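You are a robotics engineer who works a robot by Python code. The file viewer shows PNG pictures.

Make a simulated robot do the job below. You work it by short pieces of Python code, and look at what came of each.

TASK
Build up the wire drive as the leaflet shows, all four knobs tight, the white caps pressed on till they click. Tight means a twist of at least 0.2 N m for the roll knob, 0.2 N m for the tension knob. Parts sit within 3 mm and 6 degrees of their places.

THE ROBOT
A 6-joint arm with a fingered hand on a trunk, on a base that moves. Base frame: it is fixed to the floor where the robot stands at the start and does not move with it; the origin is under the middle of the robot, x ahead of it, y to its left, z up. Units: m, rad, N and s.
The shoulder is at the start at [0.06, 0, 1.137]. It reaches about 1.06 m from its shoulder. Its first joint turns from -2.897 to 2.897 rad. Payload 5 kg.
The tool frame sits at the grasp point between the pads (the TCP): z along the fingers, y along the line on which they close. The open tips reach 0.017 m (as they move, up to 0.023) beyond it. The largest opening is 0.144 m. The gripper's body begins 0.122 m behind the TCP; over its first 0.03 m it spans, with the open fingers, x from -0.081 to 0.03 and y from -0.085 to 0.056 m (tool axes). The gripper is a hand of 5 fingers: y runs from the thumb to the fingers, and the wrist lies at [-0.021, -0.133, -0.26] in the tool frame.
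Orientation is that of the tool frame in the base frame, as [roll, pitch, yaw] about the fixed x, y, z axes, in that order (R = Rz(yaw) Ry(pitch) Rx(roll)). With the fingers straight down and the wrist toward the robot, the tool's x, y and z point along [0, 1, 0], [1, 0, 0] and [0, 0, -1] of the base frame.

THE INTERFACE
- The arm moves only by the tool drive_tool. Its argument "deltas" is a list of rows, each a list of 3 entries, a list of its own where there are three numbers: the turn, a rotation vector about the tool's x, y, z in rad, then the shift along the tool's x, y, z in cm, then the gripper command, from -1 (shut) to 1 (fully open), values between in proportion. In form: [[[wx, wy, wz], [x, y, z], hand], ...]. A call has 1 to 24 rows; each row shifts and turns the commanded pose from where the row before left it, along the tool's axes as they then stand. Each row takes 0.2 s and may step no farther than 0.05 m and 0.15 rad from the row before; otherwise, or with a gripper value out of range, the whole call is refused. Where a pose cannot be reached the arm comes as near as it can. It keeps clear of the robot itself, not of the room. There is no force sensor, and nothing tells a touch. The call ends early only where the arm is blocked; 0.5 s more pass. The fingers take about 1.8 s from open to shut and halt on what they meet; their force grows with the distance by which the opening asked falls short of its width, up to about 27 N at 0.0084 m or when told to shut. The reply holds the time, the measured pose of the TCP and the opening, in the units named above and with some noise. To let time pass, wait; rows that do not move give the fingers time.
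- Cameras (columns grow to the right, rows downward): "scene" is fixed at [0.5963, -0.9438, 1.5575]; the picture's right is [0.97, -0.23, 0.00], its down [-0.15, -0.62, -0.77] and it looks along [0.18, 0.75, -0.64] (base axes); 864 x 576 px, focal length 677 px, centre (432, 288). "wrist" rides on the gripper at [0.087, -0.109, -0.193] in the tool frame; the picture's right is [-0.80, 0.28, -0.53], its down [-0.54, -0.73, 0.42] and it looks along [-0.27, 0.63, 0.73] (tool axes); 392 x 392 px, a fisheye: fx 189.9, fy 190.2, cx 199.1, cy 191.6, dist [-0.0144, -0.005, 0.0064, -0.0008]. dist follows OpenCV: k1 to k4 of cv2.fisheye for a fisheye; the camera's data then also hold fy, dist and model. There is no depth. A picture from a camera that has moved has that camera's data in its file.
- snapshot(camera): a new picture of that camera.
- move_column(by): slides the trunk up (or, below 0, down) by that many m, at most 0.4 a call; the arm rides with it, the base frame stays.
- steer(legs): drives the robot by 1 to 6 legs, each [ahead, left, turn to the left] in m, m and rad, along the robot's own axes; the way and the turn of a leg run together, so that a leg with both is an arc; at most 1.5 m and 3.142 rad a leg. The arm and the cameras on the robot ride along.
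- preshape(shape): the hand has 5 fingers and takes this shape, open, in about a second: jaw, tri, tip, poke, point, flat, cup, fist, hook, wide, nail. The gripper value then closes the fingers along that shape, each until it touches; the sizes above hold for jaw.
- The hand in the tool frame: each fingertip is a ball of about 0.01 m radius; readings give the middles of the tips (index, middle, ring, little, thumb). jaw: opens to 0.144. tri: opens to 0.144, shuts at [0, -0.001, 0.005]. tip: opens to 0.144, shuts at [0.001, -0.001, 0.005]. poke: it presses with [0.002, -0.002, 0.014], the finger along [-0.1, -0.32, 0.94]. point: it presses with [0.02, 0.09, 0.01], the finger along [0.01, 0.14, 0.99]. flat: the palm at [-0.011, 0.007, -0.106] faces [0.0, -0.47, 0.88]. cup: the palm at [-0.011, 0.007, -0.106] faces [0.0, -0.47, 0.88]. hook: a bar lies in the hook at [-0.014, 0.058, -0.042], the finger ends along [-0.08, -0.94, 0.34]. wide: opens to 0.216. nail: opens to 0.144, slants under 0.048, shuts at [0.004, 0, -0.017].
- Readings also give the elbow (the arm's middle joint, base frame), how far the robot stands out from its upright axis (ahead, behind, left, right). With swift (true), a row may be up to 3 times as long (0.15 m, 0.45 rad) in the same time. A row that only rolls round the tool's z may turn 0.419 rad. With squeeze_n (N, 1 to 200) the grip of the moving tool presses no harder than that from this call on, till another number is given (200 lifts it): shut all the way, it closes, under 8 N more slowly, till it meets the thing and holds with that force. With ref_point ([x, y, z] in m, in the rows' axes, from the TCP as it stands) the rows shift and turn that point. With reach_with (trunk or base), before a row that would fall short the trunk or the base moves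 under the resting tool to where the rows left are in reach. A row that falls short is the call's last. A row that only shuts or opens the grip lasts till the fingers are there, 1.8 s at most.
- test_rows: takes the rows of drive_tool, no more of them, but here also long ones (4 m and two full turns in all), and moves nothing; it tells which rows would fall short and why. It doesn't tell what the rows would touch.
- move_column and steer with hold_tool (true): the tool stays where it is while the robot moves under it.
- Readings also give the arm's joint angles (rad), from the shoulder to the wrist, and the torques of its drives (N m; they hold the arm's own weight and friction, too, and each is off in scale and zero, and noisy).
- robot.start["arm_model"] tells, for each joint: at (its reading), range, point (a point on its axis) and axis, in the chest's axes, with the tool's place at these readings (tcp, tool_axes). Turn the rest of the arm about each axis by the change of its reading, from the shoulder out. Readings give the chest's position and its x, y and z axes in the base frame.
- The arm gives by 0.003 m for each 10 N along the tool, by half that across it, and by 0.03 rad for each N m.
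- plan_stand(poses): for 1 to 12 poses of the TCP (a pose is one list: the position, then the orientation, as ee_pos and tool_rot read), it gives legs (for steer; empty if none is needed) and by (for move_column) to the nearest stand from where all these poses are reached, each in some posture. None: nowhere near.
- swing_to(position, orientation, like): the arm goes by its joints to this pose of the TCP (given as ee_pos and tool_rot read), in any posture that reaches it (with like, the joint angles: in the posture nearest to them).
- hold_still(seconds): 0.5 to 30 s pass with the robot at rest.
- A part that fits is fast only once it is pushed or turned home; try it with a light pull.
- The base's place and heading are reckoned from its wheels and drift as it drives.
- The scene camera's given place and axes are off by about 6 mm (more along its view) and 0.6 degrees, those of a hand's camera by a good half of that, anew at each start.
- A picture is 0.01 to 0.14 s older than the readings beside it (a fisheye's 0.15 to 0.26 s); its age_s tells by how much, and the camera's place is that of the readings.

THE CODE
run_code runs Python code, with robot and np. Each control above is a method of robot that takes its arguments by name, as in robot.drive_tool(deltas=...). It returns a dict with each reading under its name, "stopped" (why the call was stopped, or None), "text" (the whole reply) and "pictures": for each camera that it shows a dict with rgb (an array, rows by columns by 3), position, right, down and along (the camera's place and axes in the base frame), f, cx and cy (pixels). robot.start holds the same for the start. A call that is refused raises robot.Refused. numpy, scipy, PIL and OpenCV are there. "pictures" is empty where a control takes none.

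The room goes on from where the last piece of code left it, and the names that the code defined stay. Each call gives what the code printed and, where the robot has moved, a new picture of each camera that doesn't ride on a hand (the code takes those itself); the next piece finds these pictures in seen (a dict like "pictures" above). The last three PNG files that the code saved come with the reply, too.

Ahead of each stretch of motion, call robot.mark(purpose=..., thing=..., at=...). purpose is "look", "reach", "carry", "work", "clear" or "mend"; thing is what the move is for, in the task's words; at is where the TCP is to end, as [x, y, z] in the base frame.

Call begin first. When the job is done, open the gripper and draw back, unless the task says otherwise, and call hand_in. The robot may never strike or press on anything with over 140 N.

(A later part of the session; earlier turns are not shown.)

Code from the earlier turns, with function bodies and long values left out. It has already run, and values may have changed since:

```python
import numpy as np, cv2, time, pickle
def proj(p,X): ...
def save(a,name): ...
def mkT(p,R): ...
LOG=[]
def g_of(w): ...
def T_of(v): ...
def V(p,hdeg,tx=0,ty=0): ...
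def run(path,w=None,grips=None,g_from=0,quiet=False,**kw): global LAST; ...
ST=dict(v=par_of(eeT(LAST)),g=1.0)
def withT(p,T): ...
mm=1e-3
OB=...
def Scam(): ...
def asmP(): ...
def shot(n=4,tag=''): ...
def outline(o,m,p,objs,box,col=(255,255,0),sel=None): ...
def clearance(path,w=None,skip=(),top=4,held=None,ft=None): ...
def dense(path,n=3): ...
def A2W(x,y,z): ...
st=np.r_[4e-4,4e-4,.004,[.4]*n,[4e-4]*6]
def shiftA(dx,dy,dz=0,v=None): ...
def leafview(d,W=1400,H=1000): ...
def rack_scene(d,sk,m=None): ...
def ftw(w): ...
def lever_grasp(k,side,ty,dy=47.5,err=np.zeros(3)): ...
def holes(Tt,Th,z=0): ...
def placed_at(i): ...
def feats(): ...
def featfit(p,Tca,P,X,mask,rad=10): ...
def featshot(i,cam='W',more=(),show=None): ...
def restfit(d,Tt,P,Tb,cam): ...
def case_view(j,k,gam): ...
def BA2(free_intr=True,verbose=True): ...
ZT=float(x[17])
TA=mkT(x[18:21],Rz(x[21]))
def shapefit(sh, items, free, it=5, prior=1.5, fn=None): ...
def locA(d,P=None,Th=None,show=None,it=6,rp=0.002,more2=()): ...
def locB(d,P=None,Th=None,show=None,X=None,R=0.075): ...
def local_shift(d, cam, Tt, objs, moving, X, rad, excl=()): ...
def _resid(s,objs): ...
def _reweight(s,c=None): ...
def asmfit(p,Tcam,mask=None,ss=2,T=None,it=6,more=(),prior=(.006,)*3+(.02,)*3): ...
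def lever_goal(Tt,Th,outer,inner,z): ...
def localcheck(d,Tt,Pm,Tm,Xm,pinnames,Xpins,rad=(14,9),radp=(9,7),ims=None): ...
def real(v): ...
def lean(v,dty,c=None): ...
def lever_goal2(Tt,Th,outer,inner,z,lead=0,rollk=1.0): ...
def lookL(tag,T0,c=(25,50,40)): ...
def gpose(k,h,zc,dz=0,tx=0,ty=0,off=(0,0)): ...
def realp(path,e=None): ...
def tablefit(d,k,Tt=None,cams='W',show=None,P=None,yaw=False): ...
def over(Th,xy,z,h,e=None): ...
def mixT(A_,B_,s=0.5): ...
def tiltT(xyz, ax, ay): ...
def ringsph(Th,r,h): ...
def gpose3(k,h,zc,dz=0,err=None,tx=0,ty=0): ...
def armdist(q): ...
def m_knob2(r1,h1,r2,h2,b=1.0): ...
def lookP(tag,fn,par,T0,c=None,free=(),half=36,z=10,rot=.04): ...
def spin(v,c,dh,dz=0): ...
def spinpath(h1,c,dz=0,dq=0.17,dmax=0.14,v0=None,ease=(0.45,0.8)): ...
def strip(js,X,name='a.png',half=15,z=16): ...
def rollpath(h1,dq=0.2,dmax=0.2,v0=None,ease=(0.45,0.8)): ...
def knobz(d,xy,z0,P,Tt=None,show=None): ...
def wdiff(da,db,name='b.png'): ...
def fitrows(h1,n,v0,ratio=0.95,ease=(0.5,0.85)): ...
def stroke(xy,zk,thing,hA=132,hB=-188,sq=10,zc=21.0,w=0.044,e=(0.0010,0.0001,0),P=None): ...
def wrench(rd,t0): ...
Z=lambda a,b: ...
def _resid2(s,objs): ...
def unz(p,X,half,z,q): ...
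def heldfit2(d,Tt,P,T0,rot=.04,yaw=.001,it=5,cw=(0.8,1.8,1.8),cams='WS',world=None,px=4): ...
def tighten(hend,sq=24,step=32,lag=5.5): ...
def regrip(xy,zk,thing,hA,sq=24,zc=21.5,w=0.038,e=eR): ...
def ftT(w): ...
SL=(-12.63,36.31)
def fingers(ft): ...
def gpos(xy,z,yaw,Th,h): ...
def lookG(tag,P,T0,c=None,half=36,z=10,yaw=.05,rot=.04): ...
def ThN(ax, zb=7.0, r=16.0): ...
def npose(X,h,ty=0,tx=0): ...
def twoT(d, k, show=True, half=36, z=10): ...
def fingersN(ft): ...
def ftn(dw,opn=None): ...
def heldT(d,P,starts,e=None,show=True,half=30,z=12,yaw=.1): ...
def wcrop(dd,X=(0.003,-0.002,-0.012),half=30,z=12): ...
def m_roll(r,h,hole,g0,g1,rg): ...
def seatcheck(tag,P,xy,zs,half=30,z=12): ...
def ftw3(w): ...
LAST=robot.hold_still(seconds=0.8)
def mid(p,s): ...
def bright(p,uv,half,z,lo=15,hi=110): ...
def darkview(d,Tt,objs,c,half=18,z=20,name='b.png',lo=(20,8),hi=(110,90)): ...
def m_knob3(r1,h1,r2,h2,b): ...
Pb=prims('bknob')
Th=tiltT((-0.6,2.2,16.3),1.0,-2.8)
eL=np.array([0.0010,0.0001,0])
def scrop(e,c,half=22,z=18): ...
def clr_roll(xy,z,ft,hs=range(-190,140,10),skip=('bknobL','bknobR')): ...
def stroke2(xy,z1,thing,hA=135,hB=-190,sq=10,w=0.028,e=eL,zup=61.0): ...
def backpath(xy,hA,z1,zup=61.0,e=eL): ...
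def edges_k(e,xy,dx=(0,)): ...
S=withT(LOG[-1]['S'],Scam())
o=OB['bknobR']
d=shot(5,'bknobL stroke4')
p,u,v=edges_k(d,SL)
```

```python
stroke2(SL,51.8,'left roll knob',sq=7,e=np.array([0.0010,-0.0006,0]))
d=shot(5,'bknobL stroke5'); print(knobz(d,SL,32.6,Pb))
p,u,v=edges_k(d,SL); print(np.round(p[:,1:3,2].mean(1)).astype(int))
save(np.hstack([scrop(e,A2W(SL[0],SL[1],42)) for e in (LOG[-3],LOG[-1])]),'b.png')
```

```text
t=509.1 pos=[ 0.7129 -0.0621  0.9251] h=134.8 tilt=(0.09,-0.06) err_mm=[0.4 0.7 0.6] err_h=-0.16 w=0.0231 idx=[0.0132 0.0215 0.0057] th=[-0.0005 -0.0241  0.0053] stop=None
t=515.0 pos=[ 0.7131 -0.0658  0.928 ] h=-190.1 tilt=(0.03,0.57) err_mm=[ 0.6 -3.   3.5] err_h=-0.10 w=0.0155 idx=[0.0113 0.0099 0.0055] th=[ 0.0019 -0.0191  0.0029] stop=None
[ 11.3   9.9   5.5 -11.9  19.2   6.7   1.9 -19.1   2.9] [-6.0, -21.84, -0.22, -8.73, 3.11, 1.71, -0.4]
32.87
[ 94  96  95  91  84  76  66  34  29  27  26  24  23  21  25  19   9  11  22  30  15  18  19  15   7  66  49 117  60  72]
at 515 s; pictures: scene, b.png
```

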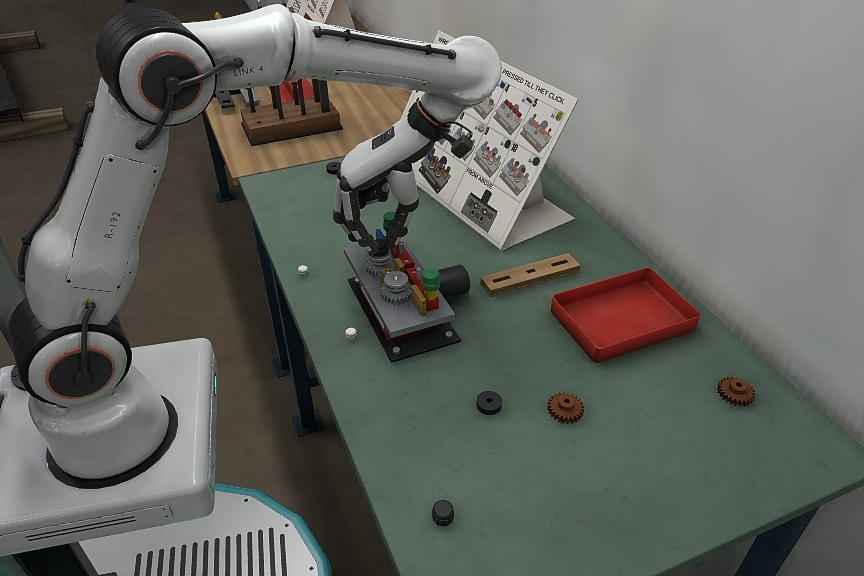

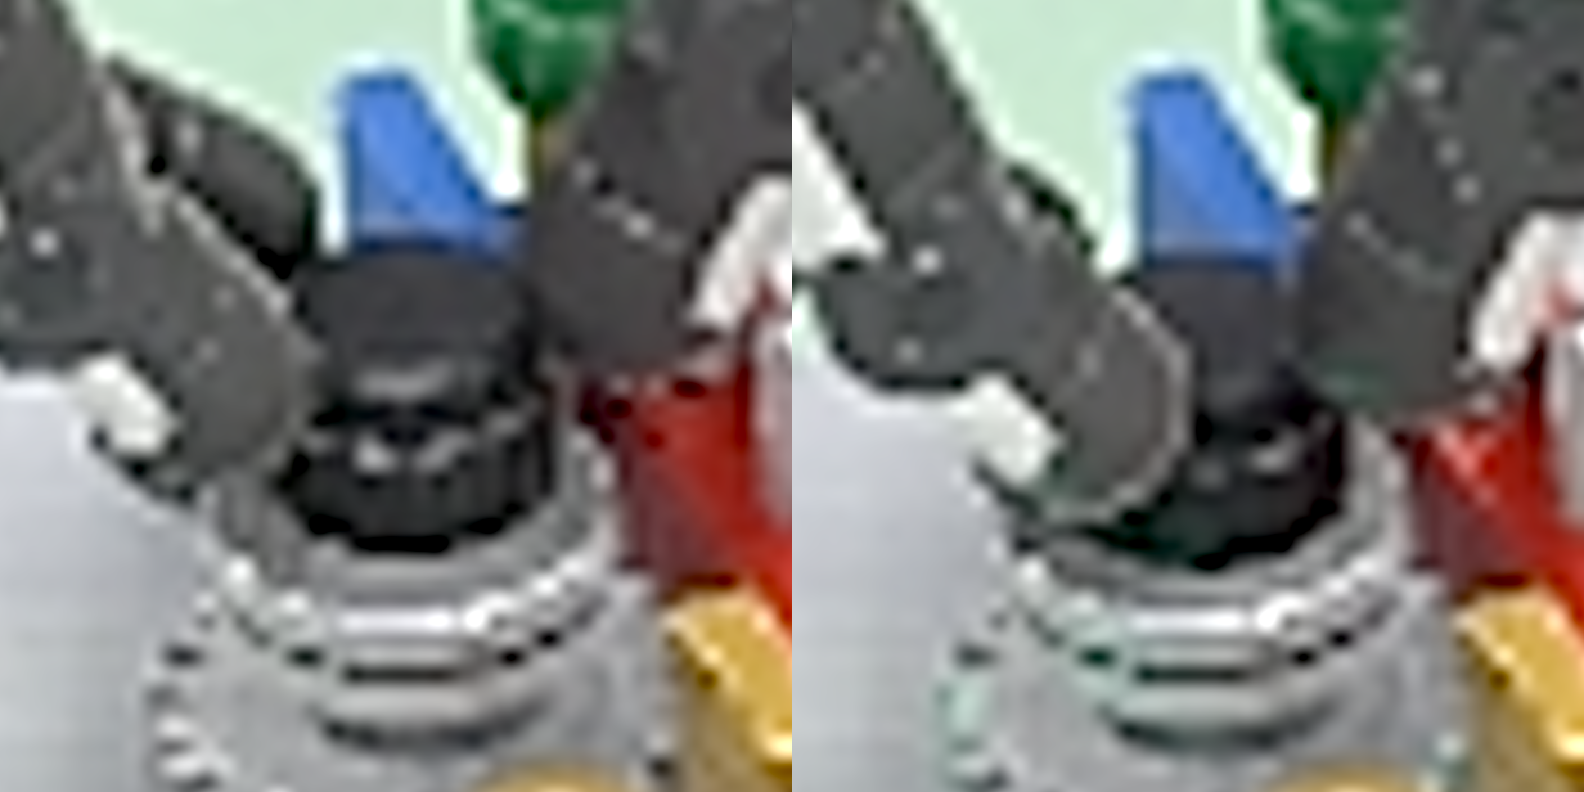

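```python
def back2(xy,z1,thing,hA=135,sq=10,w=0.028,e=eL,zup=61.0):
    bp=backpath(xy,hA,z1,zup,e); robot.mark(purpose='reach',thing=thing,at=bp[-1][:3].tolist())
    run(bp,grips=[g_of(w)]*(len(bp)-1)+[g_of(w-0.004)],squeeze_n=sq)
    robot.mark(purpose='work',thing=thing,at=bp[-1][:3].tolist())
    run([ST['v'].copy()],w=0,squeeze_n=sq); st()
def st(): print('   ',(np.array(LAST['fingertips']))[[0,1,4]].ravel()*1000, LAST['joint torques'])
back2(SL,50.8,'left roll knob',sq=10,e=np.array([0.0008,0.0,0]))
run(rollpath(-20,0.3,0.29,ease=(0.5,0.85)),w=0,squeeze_n=10); st()
```

```text
t=521.1 pos=[ 0.7141 -0.063   0.9231] h=135.3 tilt=(0.15,0.06) err_mm=[ 1.4  0.4 -0.4] err_h=0.30 w=0.0247 idx=[0.0118 0.0201 0.0047] th=[ 0.0005 -0.021   0.0042] stop=None
t=522.0 pos=[ 0.7136 -0.0626  0.9237] h=135.1 tilt=(-0.03,0.23) err_mm=[0.9 0.8 0.2] err_h=0.13 w=0.0153 idx=[0.0129 0.0158 0.0058] th=[ 0.0005 -0.021   0.0042] stop=None
    [ 12.9  15.8   5.8 -12.7  16.    6.6   0.5 -21.    4.2] [-2.18, -23.6, -0.19, -10.95, 1.57, 2.18, 0.21]
t=525.6 pos=[ 0.7171 -0.0585  0.9275] h=-20.0 tilt=(-0.44,1.03) err_mm=[4.4 4.9 4. ] err_h=0.02 w=0.0127 idx=[0.012  0.01   0.0038] th=[ 0.0089 -0.0109  0.0014] stop=None
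    [ 12.   10.    3.8 -11.6  19.    7.4   8.9 -10.9   1.4] [1.51, -10.95, -0.36, -6.07, -2.14, 2.23, -0.51]
at 526 s; pictures: scene
```

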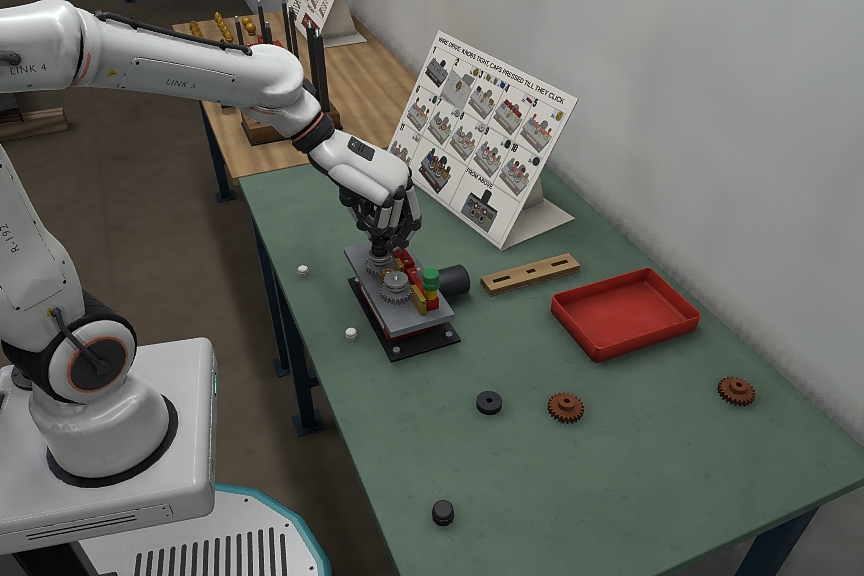

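```python
d=shot(5,'bknobL stroke6a')
Tt=locB(d,Pb,Th); print('TCP',np.round((np.linalg.inv(TA)@Tt)[:3,3]*1000,2))
TK=TA@mkT([SL[0]*mm,SL[1]*mm,0.0325],np.eye(3)); print('knob in tool',(np.linalg.inv(Tt)@TK)[:3,3]*1000)
print(knobz(d,SL,32.4,Pb,Tt=Tt))
darkview(d,Tt,[(Pb,TK)],A2W(SL[0],SL[1],45),half=28,z=14)
```

```text
vs cmd (mm,mrad): vis [ 1.7  5.   4.2 15.9 -4.1 -0.4] ee [ 4.4  4.9  4.   0.3 -7.6 18. ] cam [ 1.3  6.   3.9  1.6 -9.1 14.4]
inner shift [ 0.39 -0.24] tool moves by [-0.24  0.3  -0.25] n 2513
TCP [-11.01  41.44  54.71]
knob in tool [-5.2603  0.994  22.2137]
32.72
at 526 s; pictures: b.png
```

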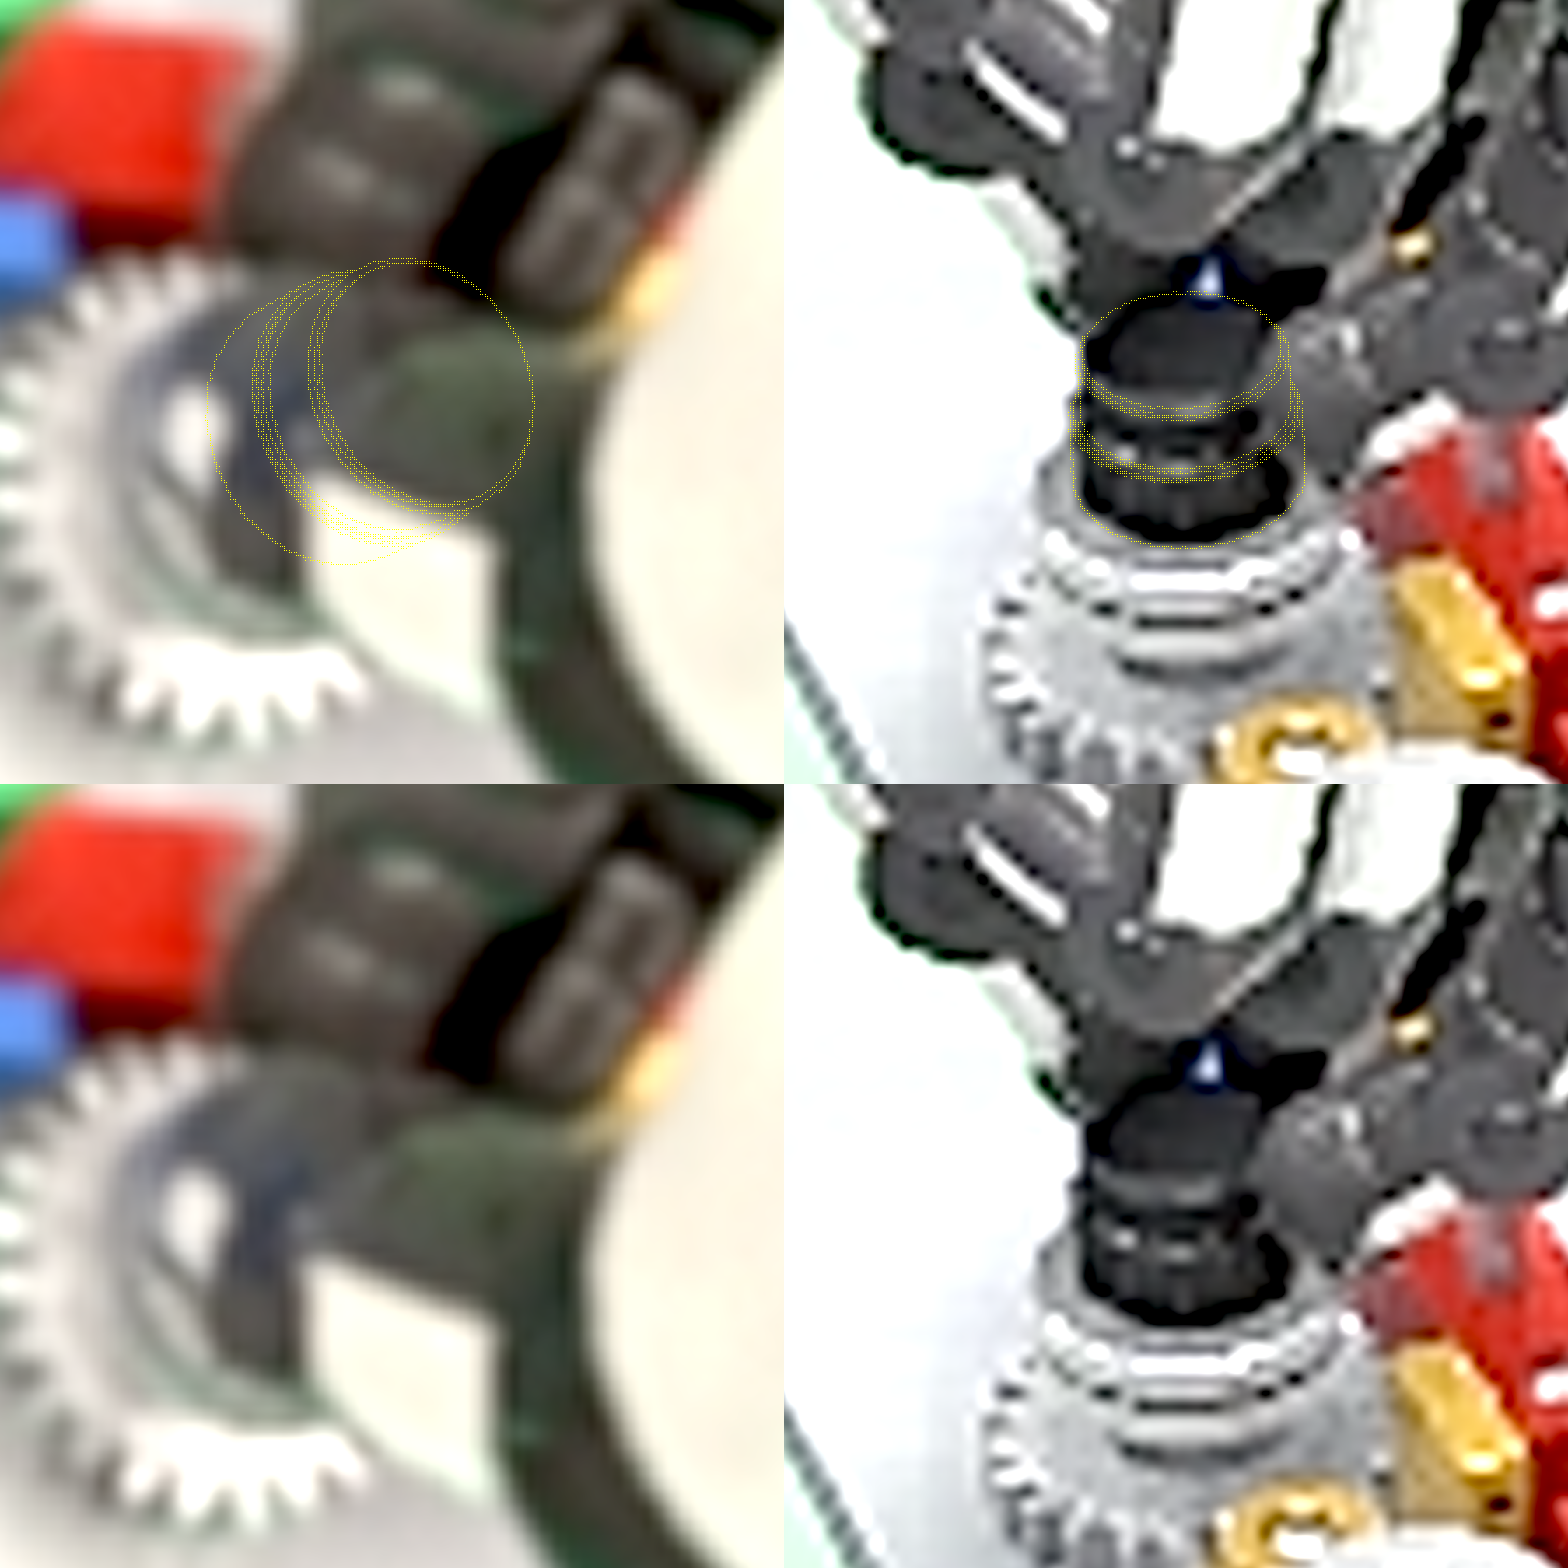

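```python
ftc=np.array([[12.6,15.8,5.8],[-12.4,16.6,6],[-35.6,-6.1,-92.9],[-52.9,-7.7,-100.7],[0.3,-20.6,4.1]])*mm
for z in (48,49,50):
    print(z,'shut',clr_roll(SL,z,ftc,hs=range(-190,140,5)))
    print('   open',[(h,clearance([V(A2W(SL[0],SL[1],z),h)],ft=ftw3(0.026),skip=('bknobL',),top=1)[0][:3]) for h in (-20,135,100,60,35)])
print([ (p[1],np.round(np.array(p[4:])*1000,1)) for p in asmP() if 'rollL' in p[1]])
```

```text
48 shut [(2.0, -120, 'gknobLk2', 'F_t2'), (2.1, -115, 'gknobLk2', 'F_t2'), (2.4, -190, 'rollLru', 'F_tn')]
   open [(-20, ('_levLlpin', 1.4, 'F_i0')), (135, ('smallg', 2.4, 'F_tn')), (100, ('blueg', 4.1, 'F_mn')), (60, ('rollLru', 4.5, 'F_t0')), (35, ('gknobLk2', 1.4, 'F_i1'))]
49 shut [(2.5, -120, 'gknobLk2', 'F_t2'), (2.5, -115, 'gknobLk2', 'F_t2'), (2.9, -125, 'gknobLk2', 'F_t2')]
   open [(-20, ('_levLlpin', 1.9, 'F_i0')), (135, ('smallg', 3.2, 'F_tn')), (100, ('blueg', 4.9, 'F_mn')), (60, ('rollLru', 5.5, 'F_t0')), (35, ('gknobLk2', 1.7, 'F_i1'))]
50 shut [(3.0, -120, 'gknobLk2', 'F_t2'), (3.1, -115, 'gknobLk2', 'F_t2'), (3.4, -125, 'gknobLk2', 'F_t2')]
   open [(-20, ('_levLlpin', 2.5, 'F_i0')), (135, ('smallg', 4.1, 'F_tn')), (100, ('blueg', 5.9, 'F_mn')), (60, ('rollLru', 6.4, 'F_t0')), (35, ('gknobLk2', 2.1, 'F_i1'))]
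Traceback (most recent call last):
  File "code311", line 5, in <module>
    print([ (p[1],np.round(np.array(p[4:])*1000,1)) for p in asmP() if 'rollL' in p[1]])
                           ~~~~~~~~^^^^^^^
ValueError: setting an array element with a sequence. The requested array has an inhomogeneous shape after 1 dimensions. The detected shape was (4,) + inhomogeneous part.
at 526 s; pictures: none, as the robot has not moved
```

```python
cK=np.array([0.0010,0.0003,0])
def kpose(xy,z,h,e,c=None):
    c=cK if c is None else c; v=V(A2W(xy[0],xy[1],z)-np.array(e),h); v[:3]-=T_of(v)[:3,:3]@c; return v
def kturn(xy,z0,z1,h1,e,step=8.4,c=None):
    h0=np.degrees(ST['v'][3]); n=int(np.ceil(abs(h1-h0)/step+0.8)); sp=np.ones(n); sp[0]=0.55; sp[-1]=0.65; a=np.cumsum(sp)/sp.sum()
    return [kpose(xy,z0+(z1-z0)*x,h0+(h1-h0)*x,e,c) for x in a]
eK=np.array([0.0010,0.0002,0])
vb=kpose(SL,49.2,-20,eK)
robot.mark(purpose='mend',thing='left roll knob',at=vb[:3].tolist())
run([ST['v'].copy(),vb,vb],w=0.025,squeeze_n=12); st()
robot.mark(purpose='work',thing='left roll knob',at=vb[:3].tolist())
run([vb]+kturn(SL,49.2,49.0,-190,eK),w=0,squeeze_n=12); st()
d=shot(5,'bknobL stroke6b'); print(knobz(d,SL,32.2,Pb))
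p,u,v=edges_k(d,SL); print(np.round(p[:,1:3,2].mean(1)).astype(int))
save(np.hstack([scrop(e,A2W(SL[0],SL[1],42)) for e in (LOG[-3],LOG[-1])]),'b.png')
```

```text
t=527.0 pos=[ 0.7133 -0.0648  0.9214] h=-19.8 tilt=(-0.09,0.11) err_mm=[ 1.4 -0.3 -0.5] err_h=0.19 w=0.0261 idx=[0.0131 0.023  0.0059] th=[ 0.0006 -0.0239  0.0041] stop=None
    [ 13.1  23.    5.9 -11.8  21.7   6.6   0.6 -23.9   4.1] [-2.36, -13.73, -0.31, -13.31, -2.13, -0.7, 0.29]
t=532.2 pos=[ 0.7157 -0.0618  0.9219] h=-189.9 tilt=(-0.32,0.34) err_mm=[2.7 0.9 0.2] err_h=0.13 w=0.0150 idx=[0.0127 0.0185 0.0056] th=[-0.0011 -0.0202  0.0046] stop=None
    [ 12.7  18.5   5.6 -13.2  16.2   5.5  -1.1 -20.2   4.6] [-2.79, -27.1, -0.35, -9.74, 1.12, 2.48, 0.29]
32.19
[ 95  96  95  90  85  75  71  35  29  28  28  27  27  26  25  54  23  13  13  53  18  18  16  10   2  66  58 116  62  74]
at 532 s; pictures: scene, b.png
```

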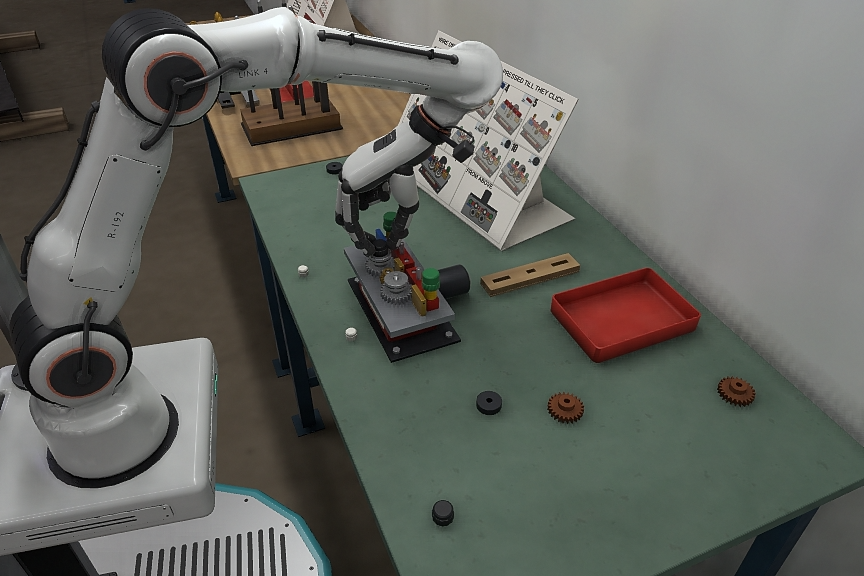

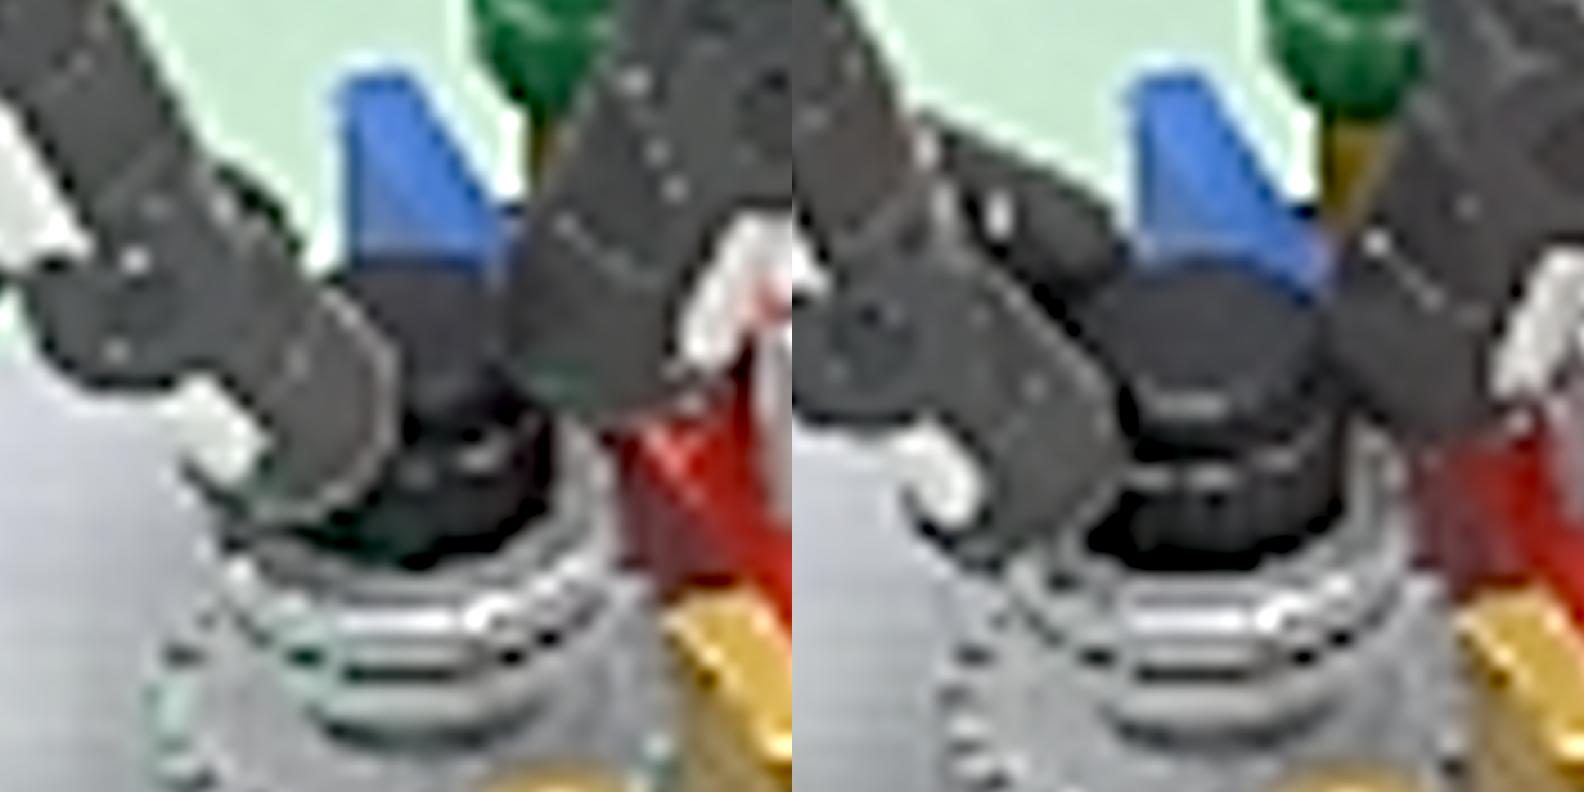

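```python
def backpath(xy,hA,z1,zup=61.0,e=eL):
    v0=ST['v'].copy(); h0=np.degrees(v0[3]); z0=(np.linalg.inv(TA)@np.r_[v0[:3],1])[2]*1000
    f=lambda z,h: V(A2W(xy[0],xy[1],z)-np.array(e),h)
    a=[f(z0+(zup-z0)*0.5,h0+5),f(zup,h0+13.3)]
    p=rollpath(hA-13.3,0.45,0.38,a[-1],ease=(0.7,))
    return [v0]+a+p+[kpose(xy,z1+(zup-z1)*0.4,hA-5,e),kpose(xy,z1,hA,e)]
def back3(xy,z1,thing,hA=135,sq=12,w=0.027,e=eK,zup=61.0):
    bp=backpath(xy,hA,z1,zup,e); robot.mark(purpose='reach',thing=thing,at=bp[-1][:3].tolist())
    run(bp,grips=[g_of(w)]*(len(bp)-1)+[g_of(w-0.003)],squeeze_n=sq)
    robot.mark(purpose='work',thing=thing,at=bp[-1][:3].tolist())
bp=backpath(SL,135,48.8,61,eK); print(clearance(realp(dense(bp),eK),ft=ftw3(0.027),skip=('bknobL',),top=4))
back3(SL,48.8,'left roll knob'); t135=LAST['joint torques']
run([ST['v'].copy()]+kturn(SL,48.8,48.5,-25,eK),w=0,squeeze_n=13); st()
d=shot(5,'bknobL stroke7a'); print(knobz(d,SL,31.8,Pb))
save(np.hstack([scrop(e,A2W(SL[0],SL[1],42)) for e in (LOG[-2],LOG[-1])]),'b.png')
```

```text
[('smallg', 3.0, 'F_tn', 66), ('_levLlpin', 4.2, 'F_t0', 0), ('gknobLk3', 5.1, 'F_t1', 18), ('gknobLk2', 5.2, 'F_t1', 18)]
t=538.4 pos=[ 0.715  -0.0632  0.9216] h=134.9 tilt=(-0.21,0.06) err_mm=[ 1.6 -0.1  0.1] err_h=-0.10 w=0.0250 idx=[0.0121 0.0215 0.0047] th=[-0.0006 -0.0233  0.0038] stop=None
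t=543.2 pos=[ 0.716  -0.0582  0.9284] h=-24.6 tilt=(-0.03,1.03) err_mm=[4.2 6.2 7.2] err_h=0.37 w=0.0128 idx=[0.0123 0.0103 0.0041] th=[ 0.0116 -0.0084  0.0014] stop=None
    [ 12.3  10.3   4.1 -11.7  18.3   5.7  11.6  -8.4   1.4] [1.62, -10.4, -0.23, -4.79, -1.84, 2.77, -0.52]
32.07
at 543 s; pictures: scene, b.png
```

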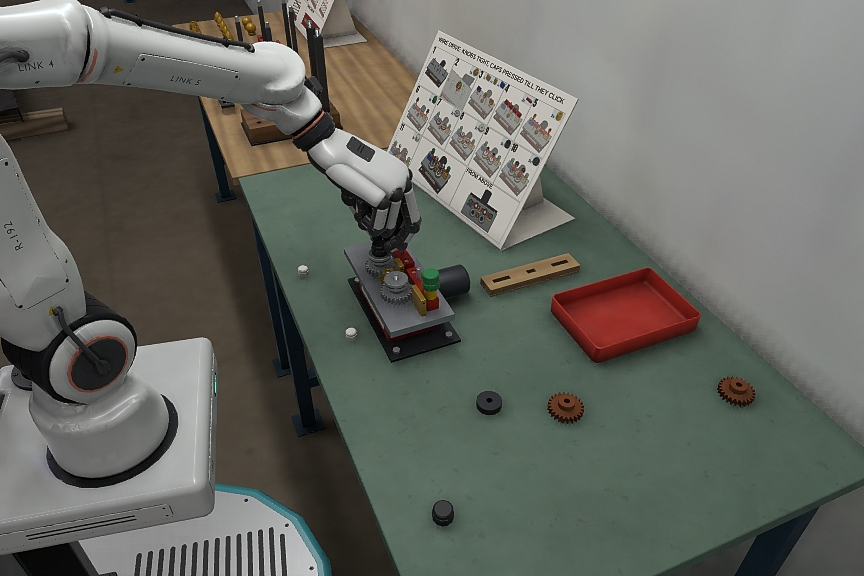

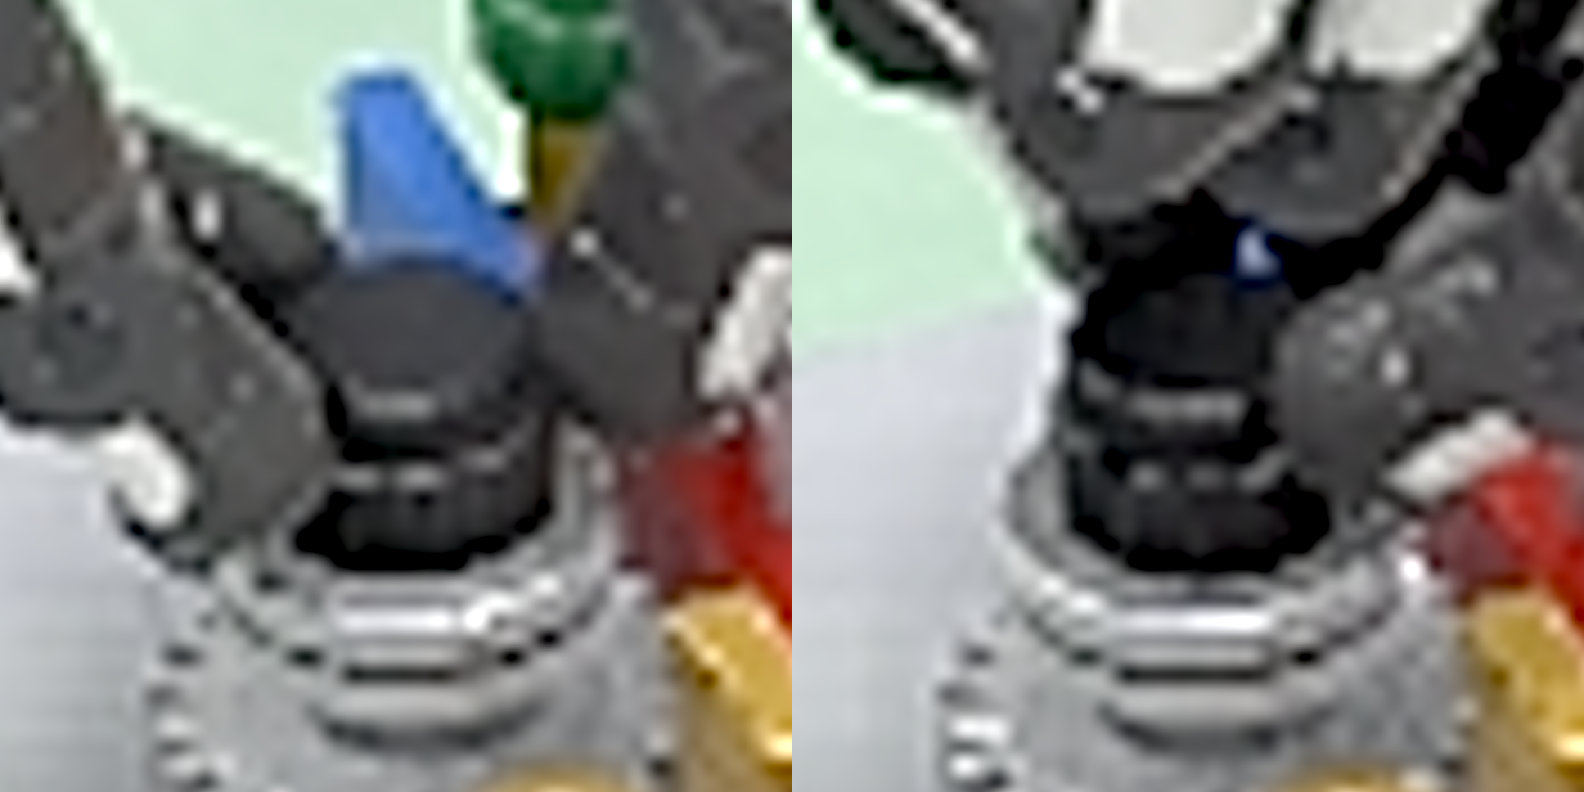

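```python
e=LOG[-2]; Tt2=locB(e,Pb,Th)
F=fingers(e['rd']['fingertips'])
for q in F: print(q[1],np.round(np.array(q[2])*1000,1),np.round(np.array(q[3])*1000,1),round(q[4]*1000,1))
uv=proj(withT(e['S'],Scam()),A2W(SL[0],SL[1],75)); half=50; z=8
o,m=bright(e['S'],uv,half,z,8,200); o2=o.copy(); C=np.linalg.inv(Scam())
outline(o,m,e['S'],[(F,C@Tt2)],(*(uv-half-1),*(uv+half+1)))
save(np.hstack([o,o2]),'b.png')
tags=[x['tag'] for x in LOG]
cg=A2W(25.23,83.43,52)
save(np.hstack([scrop(LOG[tags.index(t)],cg,half=14,z=18) for t in ('over rollB','bknobL stroke1','bknobL stroke6b')]),'c.png')
```

```text
vs cmd (mm,mrad): vis [ 2.7  1.2  0.8 21.8 -2.7  0.6] ee [ 2.7  0.9  0.2  2.3 -5.6  6. ] cam [ 2.6  1.2  0.3  2.8 -7.5  4. ]
inner shift [0.1  0.09] tool moves by [-0.06 -0.11 -0.03] n 3967
F_t0 [ -1.1 -18.2   3.6] [ -1.1 -24.9  -6.4] 10.2
F_t1 [ -1.1 -26.   -8. ] [ -1.1 -34.9 -21.3] 11.9
F_t2 [ -1.1 -34.9 -21.3] [ -0.1 -40.2 -50.8] 12.2
F_t3 [ -0.1 -40.2 -55.8] [   3.  -40. -100.] 15.5
F_tn [ -1.1 -21.2  13.1] [ -1.1 -31.9  -1.4] 2.5
F_in [13.2 22.  11.1] [13.2 29.8 -0.4] 2.0
F_i0 [13.2 18.   4.1] [ 14.2  29.6 -14.6] 8.5
F_i1 [ 14.2  29.6 -14.6] [ 16.2  44.4 -38.4] 9.5
F_i2 [ 16.2  44.4 -38.4] [  12.   55. -100.] 10.5
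F_c [-37.  40. -47.] [-37.   4. -55.] 10.5
F_c [-37.   4. -55.] [-36.2  -5.7 -92.8] 9.5
F_c [-58.  28. -60.] [-56.   4. -63.] 10.5
F_c [-56.   4. -63.] [-52.   -8.1 -99.9] 9.5
F_c [-58.  28. -60.] [ -57.   30. -110.] 11.0
F_c [-37.  40. -47.] [ -35.   44. -110.] 11.0
F_mn [-13.2  19.7  11. ] [-13.2  27.7  -0.4] 2.0
F_m0 [-13.2  15.7   4. ] [-13.   27.7 -14.4] 8.5
F_m1 [-13.   27.7 -14.4] [-12.7  43.  -37.9] 9.5
F_m2 [-12.7  43.  -37.9] [ -12.   55. -100.] 10.5
at 543 s; pictures: b.png, c.png
```

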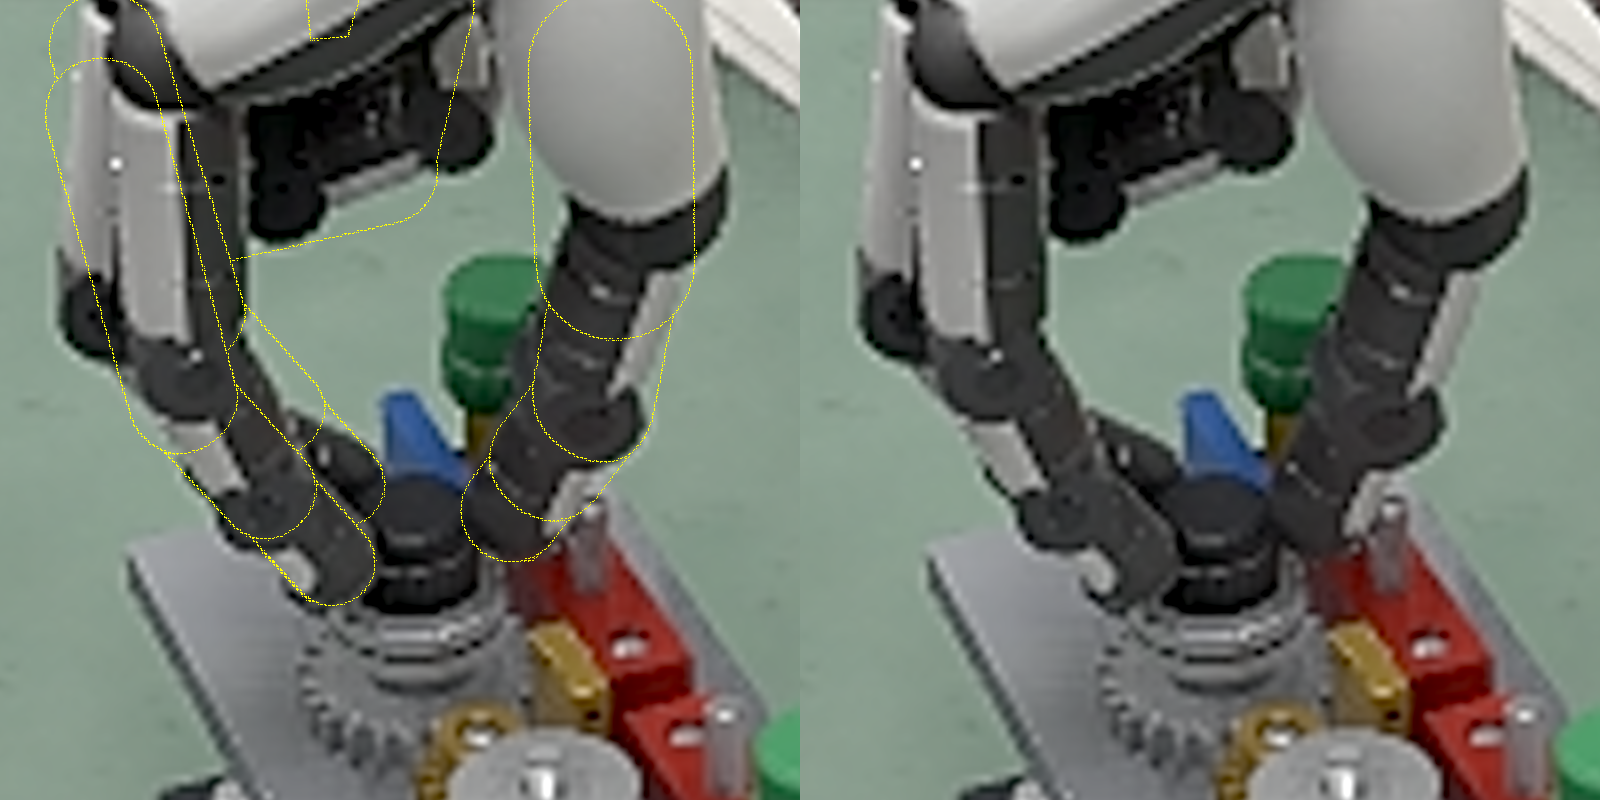

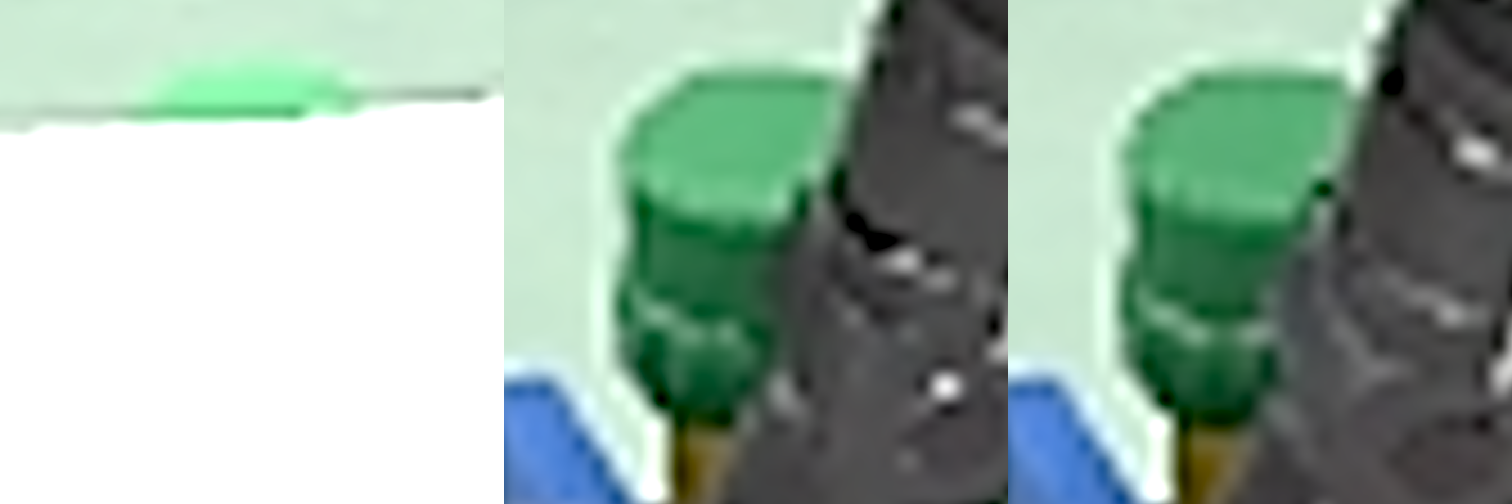

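```python
vb=kpose(SL,48.8,-25,eK)
robot.mark(purpose='mend',thing='left roll knob',at=vb[:3].tolist())
run([ST['v'].copy(),vb,vb],w=0.025,squeeze_n=20); st(); t25=LAST['joint torques']
robot.mark(purpose='work',thing='left roll knob',at=vb[:3].tolist())
run([vb]+kturn(SL,48.8,48.7,-85,eK),w=0,squeeze_n=20); st()
d=shot(5,'bknobL t1'); print(knobz(d,SL,31.8,Pb))
save(np.hstack([scrop(e,A2W(SL[0],SL[1],42)) for e in (LOG[-2],LOG[-1])]),'b.png')
```

```text
t=544.9 pos=[ 0.7128 -0.064   0.9228] h=-24.9 tilt=(0.15,-0.17) err_mm=[1.  0.4 1.3] err_h=0.09 w=0.0245 idx=[0.0116 0.0219 0.0064] th=[-0.0006 -0.0237  0.0046] stop=None
    [ 11.6  21.9   6.4 -12.7  23.1   5.9  -0.6 -23.7   4.6] [-2.62, -14.29, -0.26, -13.37, -2.26, -0.46, 0.25]
t=547.4 pos=[ 0.7134 -0.0608  0.9225] h=-84.7 tilt=(-0.21,0.40) err_mm=[1.9 2.6 1.1] err_h=0.27 w=0.0128 idx=[0.0138 0.0151 0.0063] th=[-0.005  -0.0176  0.0042] stop=None
    [ 13.8  15.1   6.3 -13.2  17.3   5.7  -5.  -17.6   4.2] [-1.17, -20.83, -0.32, -9.14, -1.81, 1.28, 0.35]
29.9
at 547 s; pictures: scene, b.png
```

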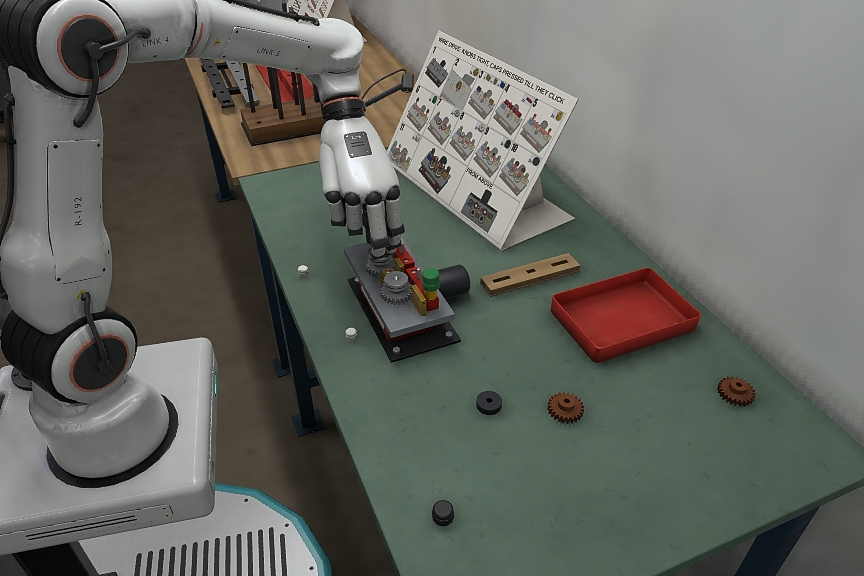

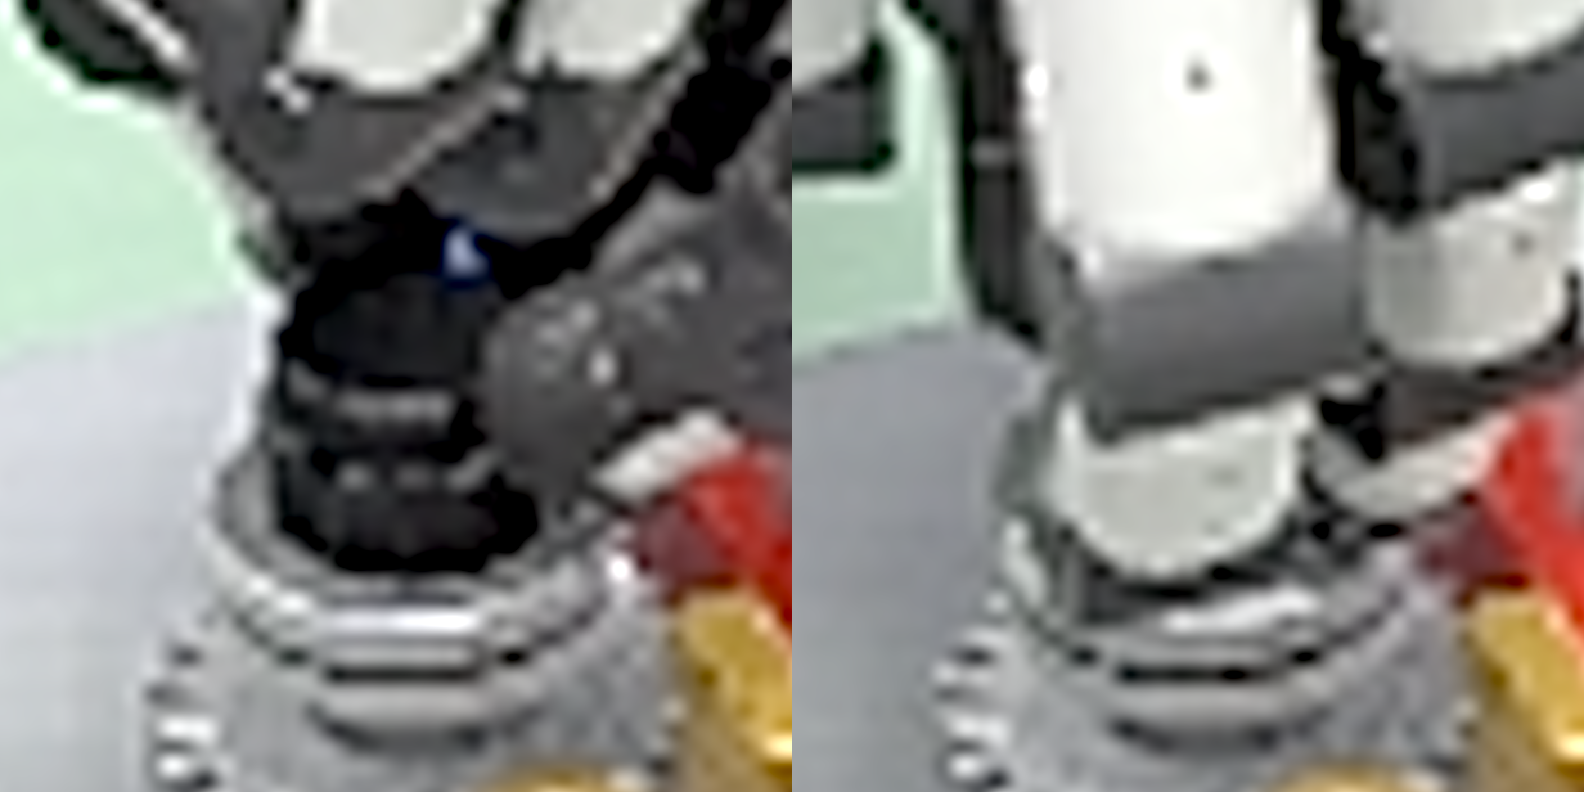

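```python
run(kturn(SL,48.7,48.7,-107,eK),w=0,squeeze_n=25); st()
print(np.round(np.array(LAST['joint angles']),3))
d=shot(5,'bknobL t2')
save(wcrop(d) if False else np.hstack([wcrop(LOG[-2]),wcrop(LOG[-1])]),'b.png')
```

```text
t=548.6 pos=[ 0.7139 -0.0606  0.9227] h=-106.0 tilt=(-0.44,0.34) err_mm=[2.3 2.4 1.3] err_h=1.01 w=0.0110 idx=[0.0138 0.0151 0.0063] th=[-0.005  -0.0176  0.0042] stop=None
    [ 13.8  15.1   6.3 -14.3  15.5   5.2  -5.  -17.6   4.2] [-1.24, -23.54, -0.14, -8.63, -1.0, 1.96, 0.42]
[-0.675  0.326  0.     1.63  -1.112  2.142  1.826]
at 549 s; pictures: scene, b.png
```

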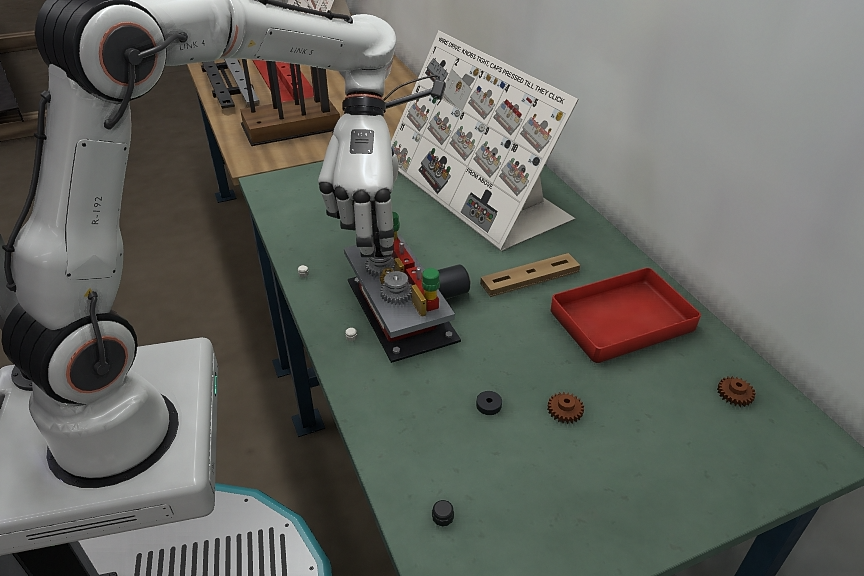

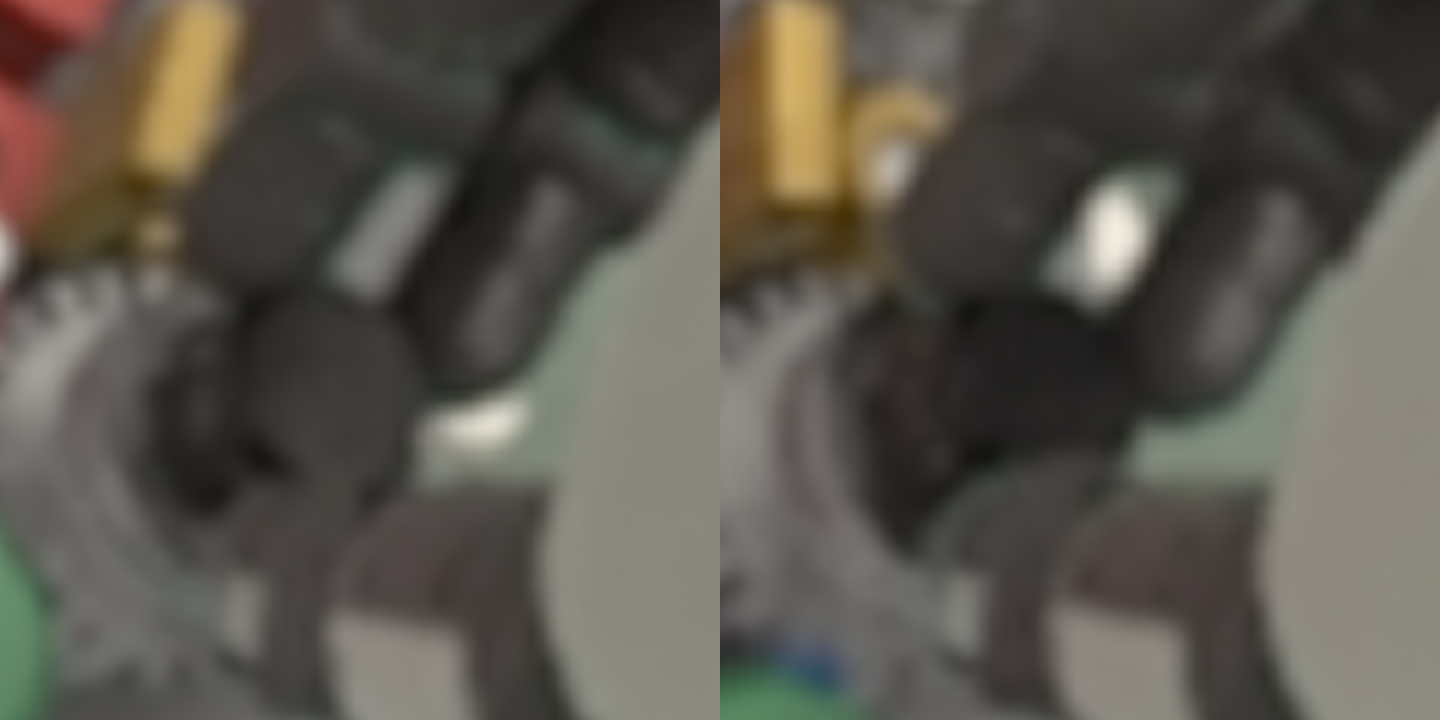

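```python
run(kturn(SL,48.7,48.7,-148,eK),w=0,squeeze_n=25); st()
rdA=dict(LAST); print(rdA['tool_rot'],rdA['ee_pos'])
d=shot(5,'bknobL t3'); print(knobz(d,SL,31.8,Pb))
save(np.hstack([wcrop(LOG[-1]),cv2.resize(scrop(d,A2W(SL[0],SL[1],42)),(720,720))]),'b.png')
print(clearance(realp([ST['v']],eK),ft=ftw3(0.028),skip=('bknobL',),top=3))
```

```text
t=550.2 pos=[ 0.7143 -0.0665  0.9235] h=-147.6 tilt=(-0.21,0.69) err_mm=[ 2.1 -3.9  2.1] err_h=0.36 w=0.0085 idx=[0.0106 0.0108 0.0049] th=[ 0.0168 -0.0038  0.001 ] stop=None
    [ 10.6  10.8   4.9 -11.4  15.6   4.7  16.8  -3.8   1. ] [-8.42, -25.63, -0.2, -11.46, 3.61, 2.8, -0.43]
[3.138, -0.012, -1.006] [0.7143, -0.0665, 0.9235]
32.14
[('rollLru', 5.7, 'F_t0', 0), ('_levLlpin', 5.8, 'F_t0', 0), ('gknobLk2', 7.6, 'F_t2', 0)]
at 550 s; pictures: scene, b.png
```

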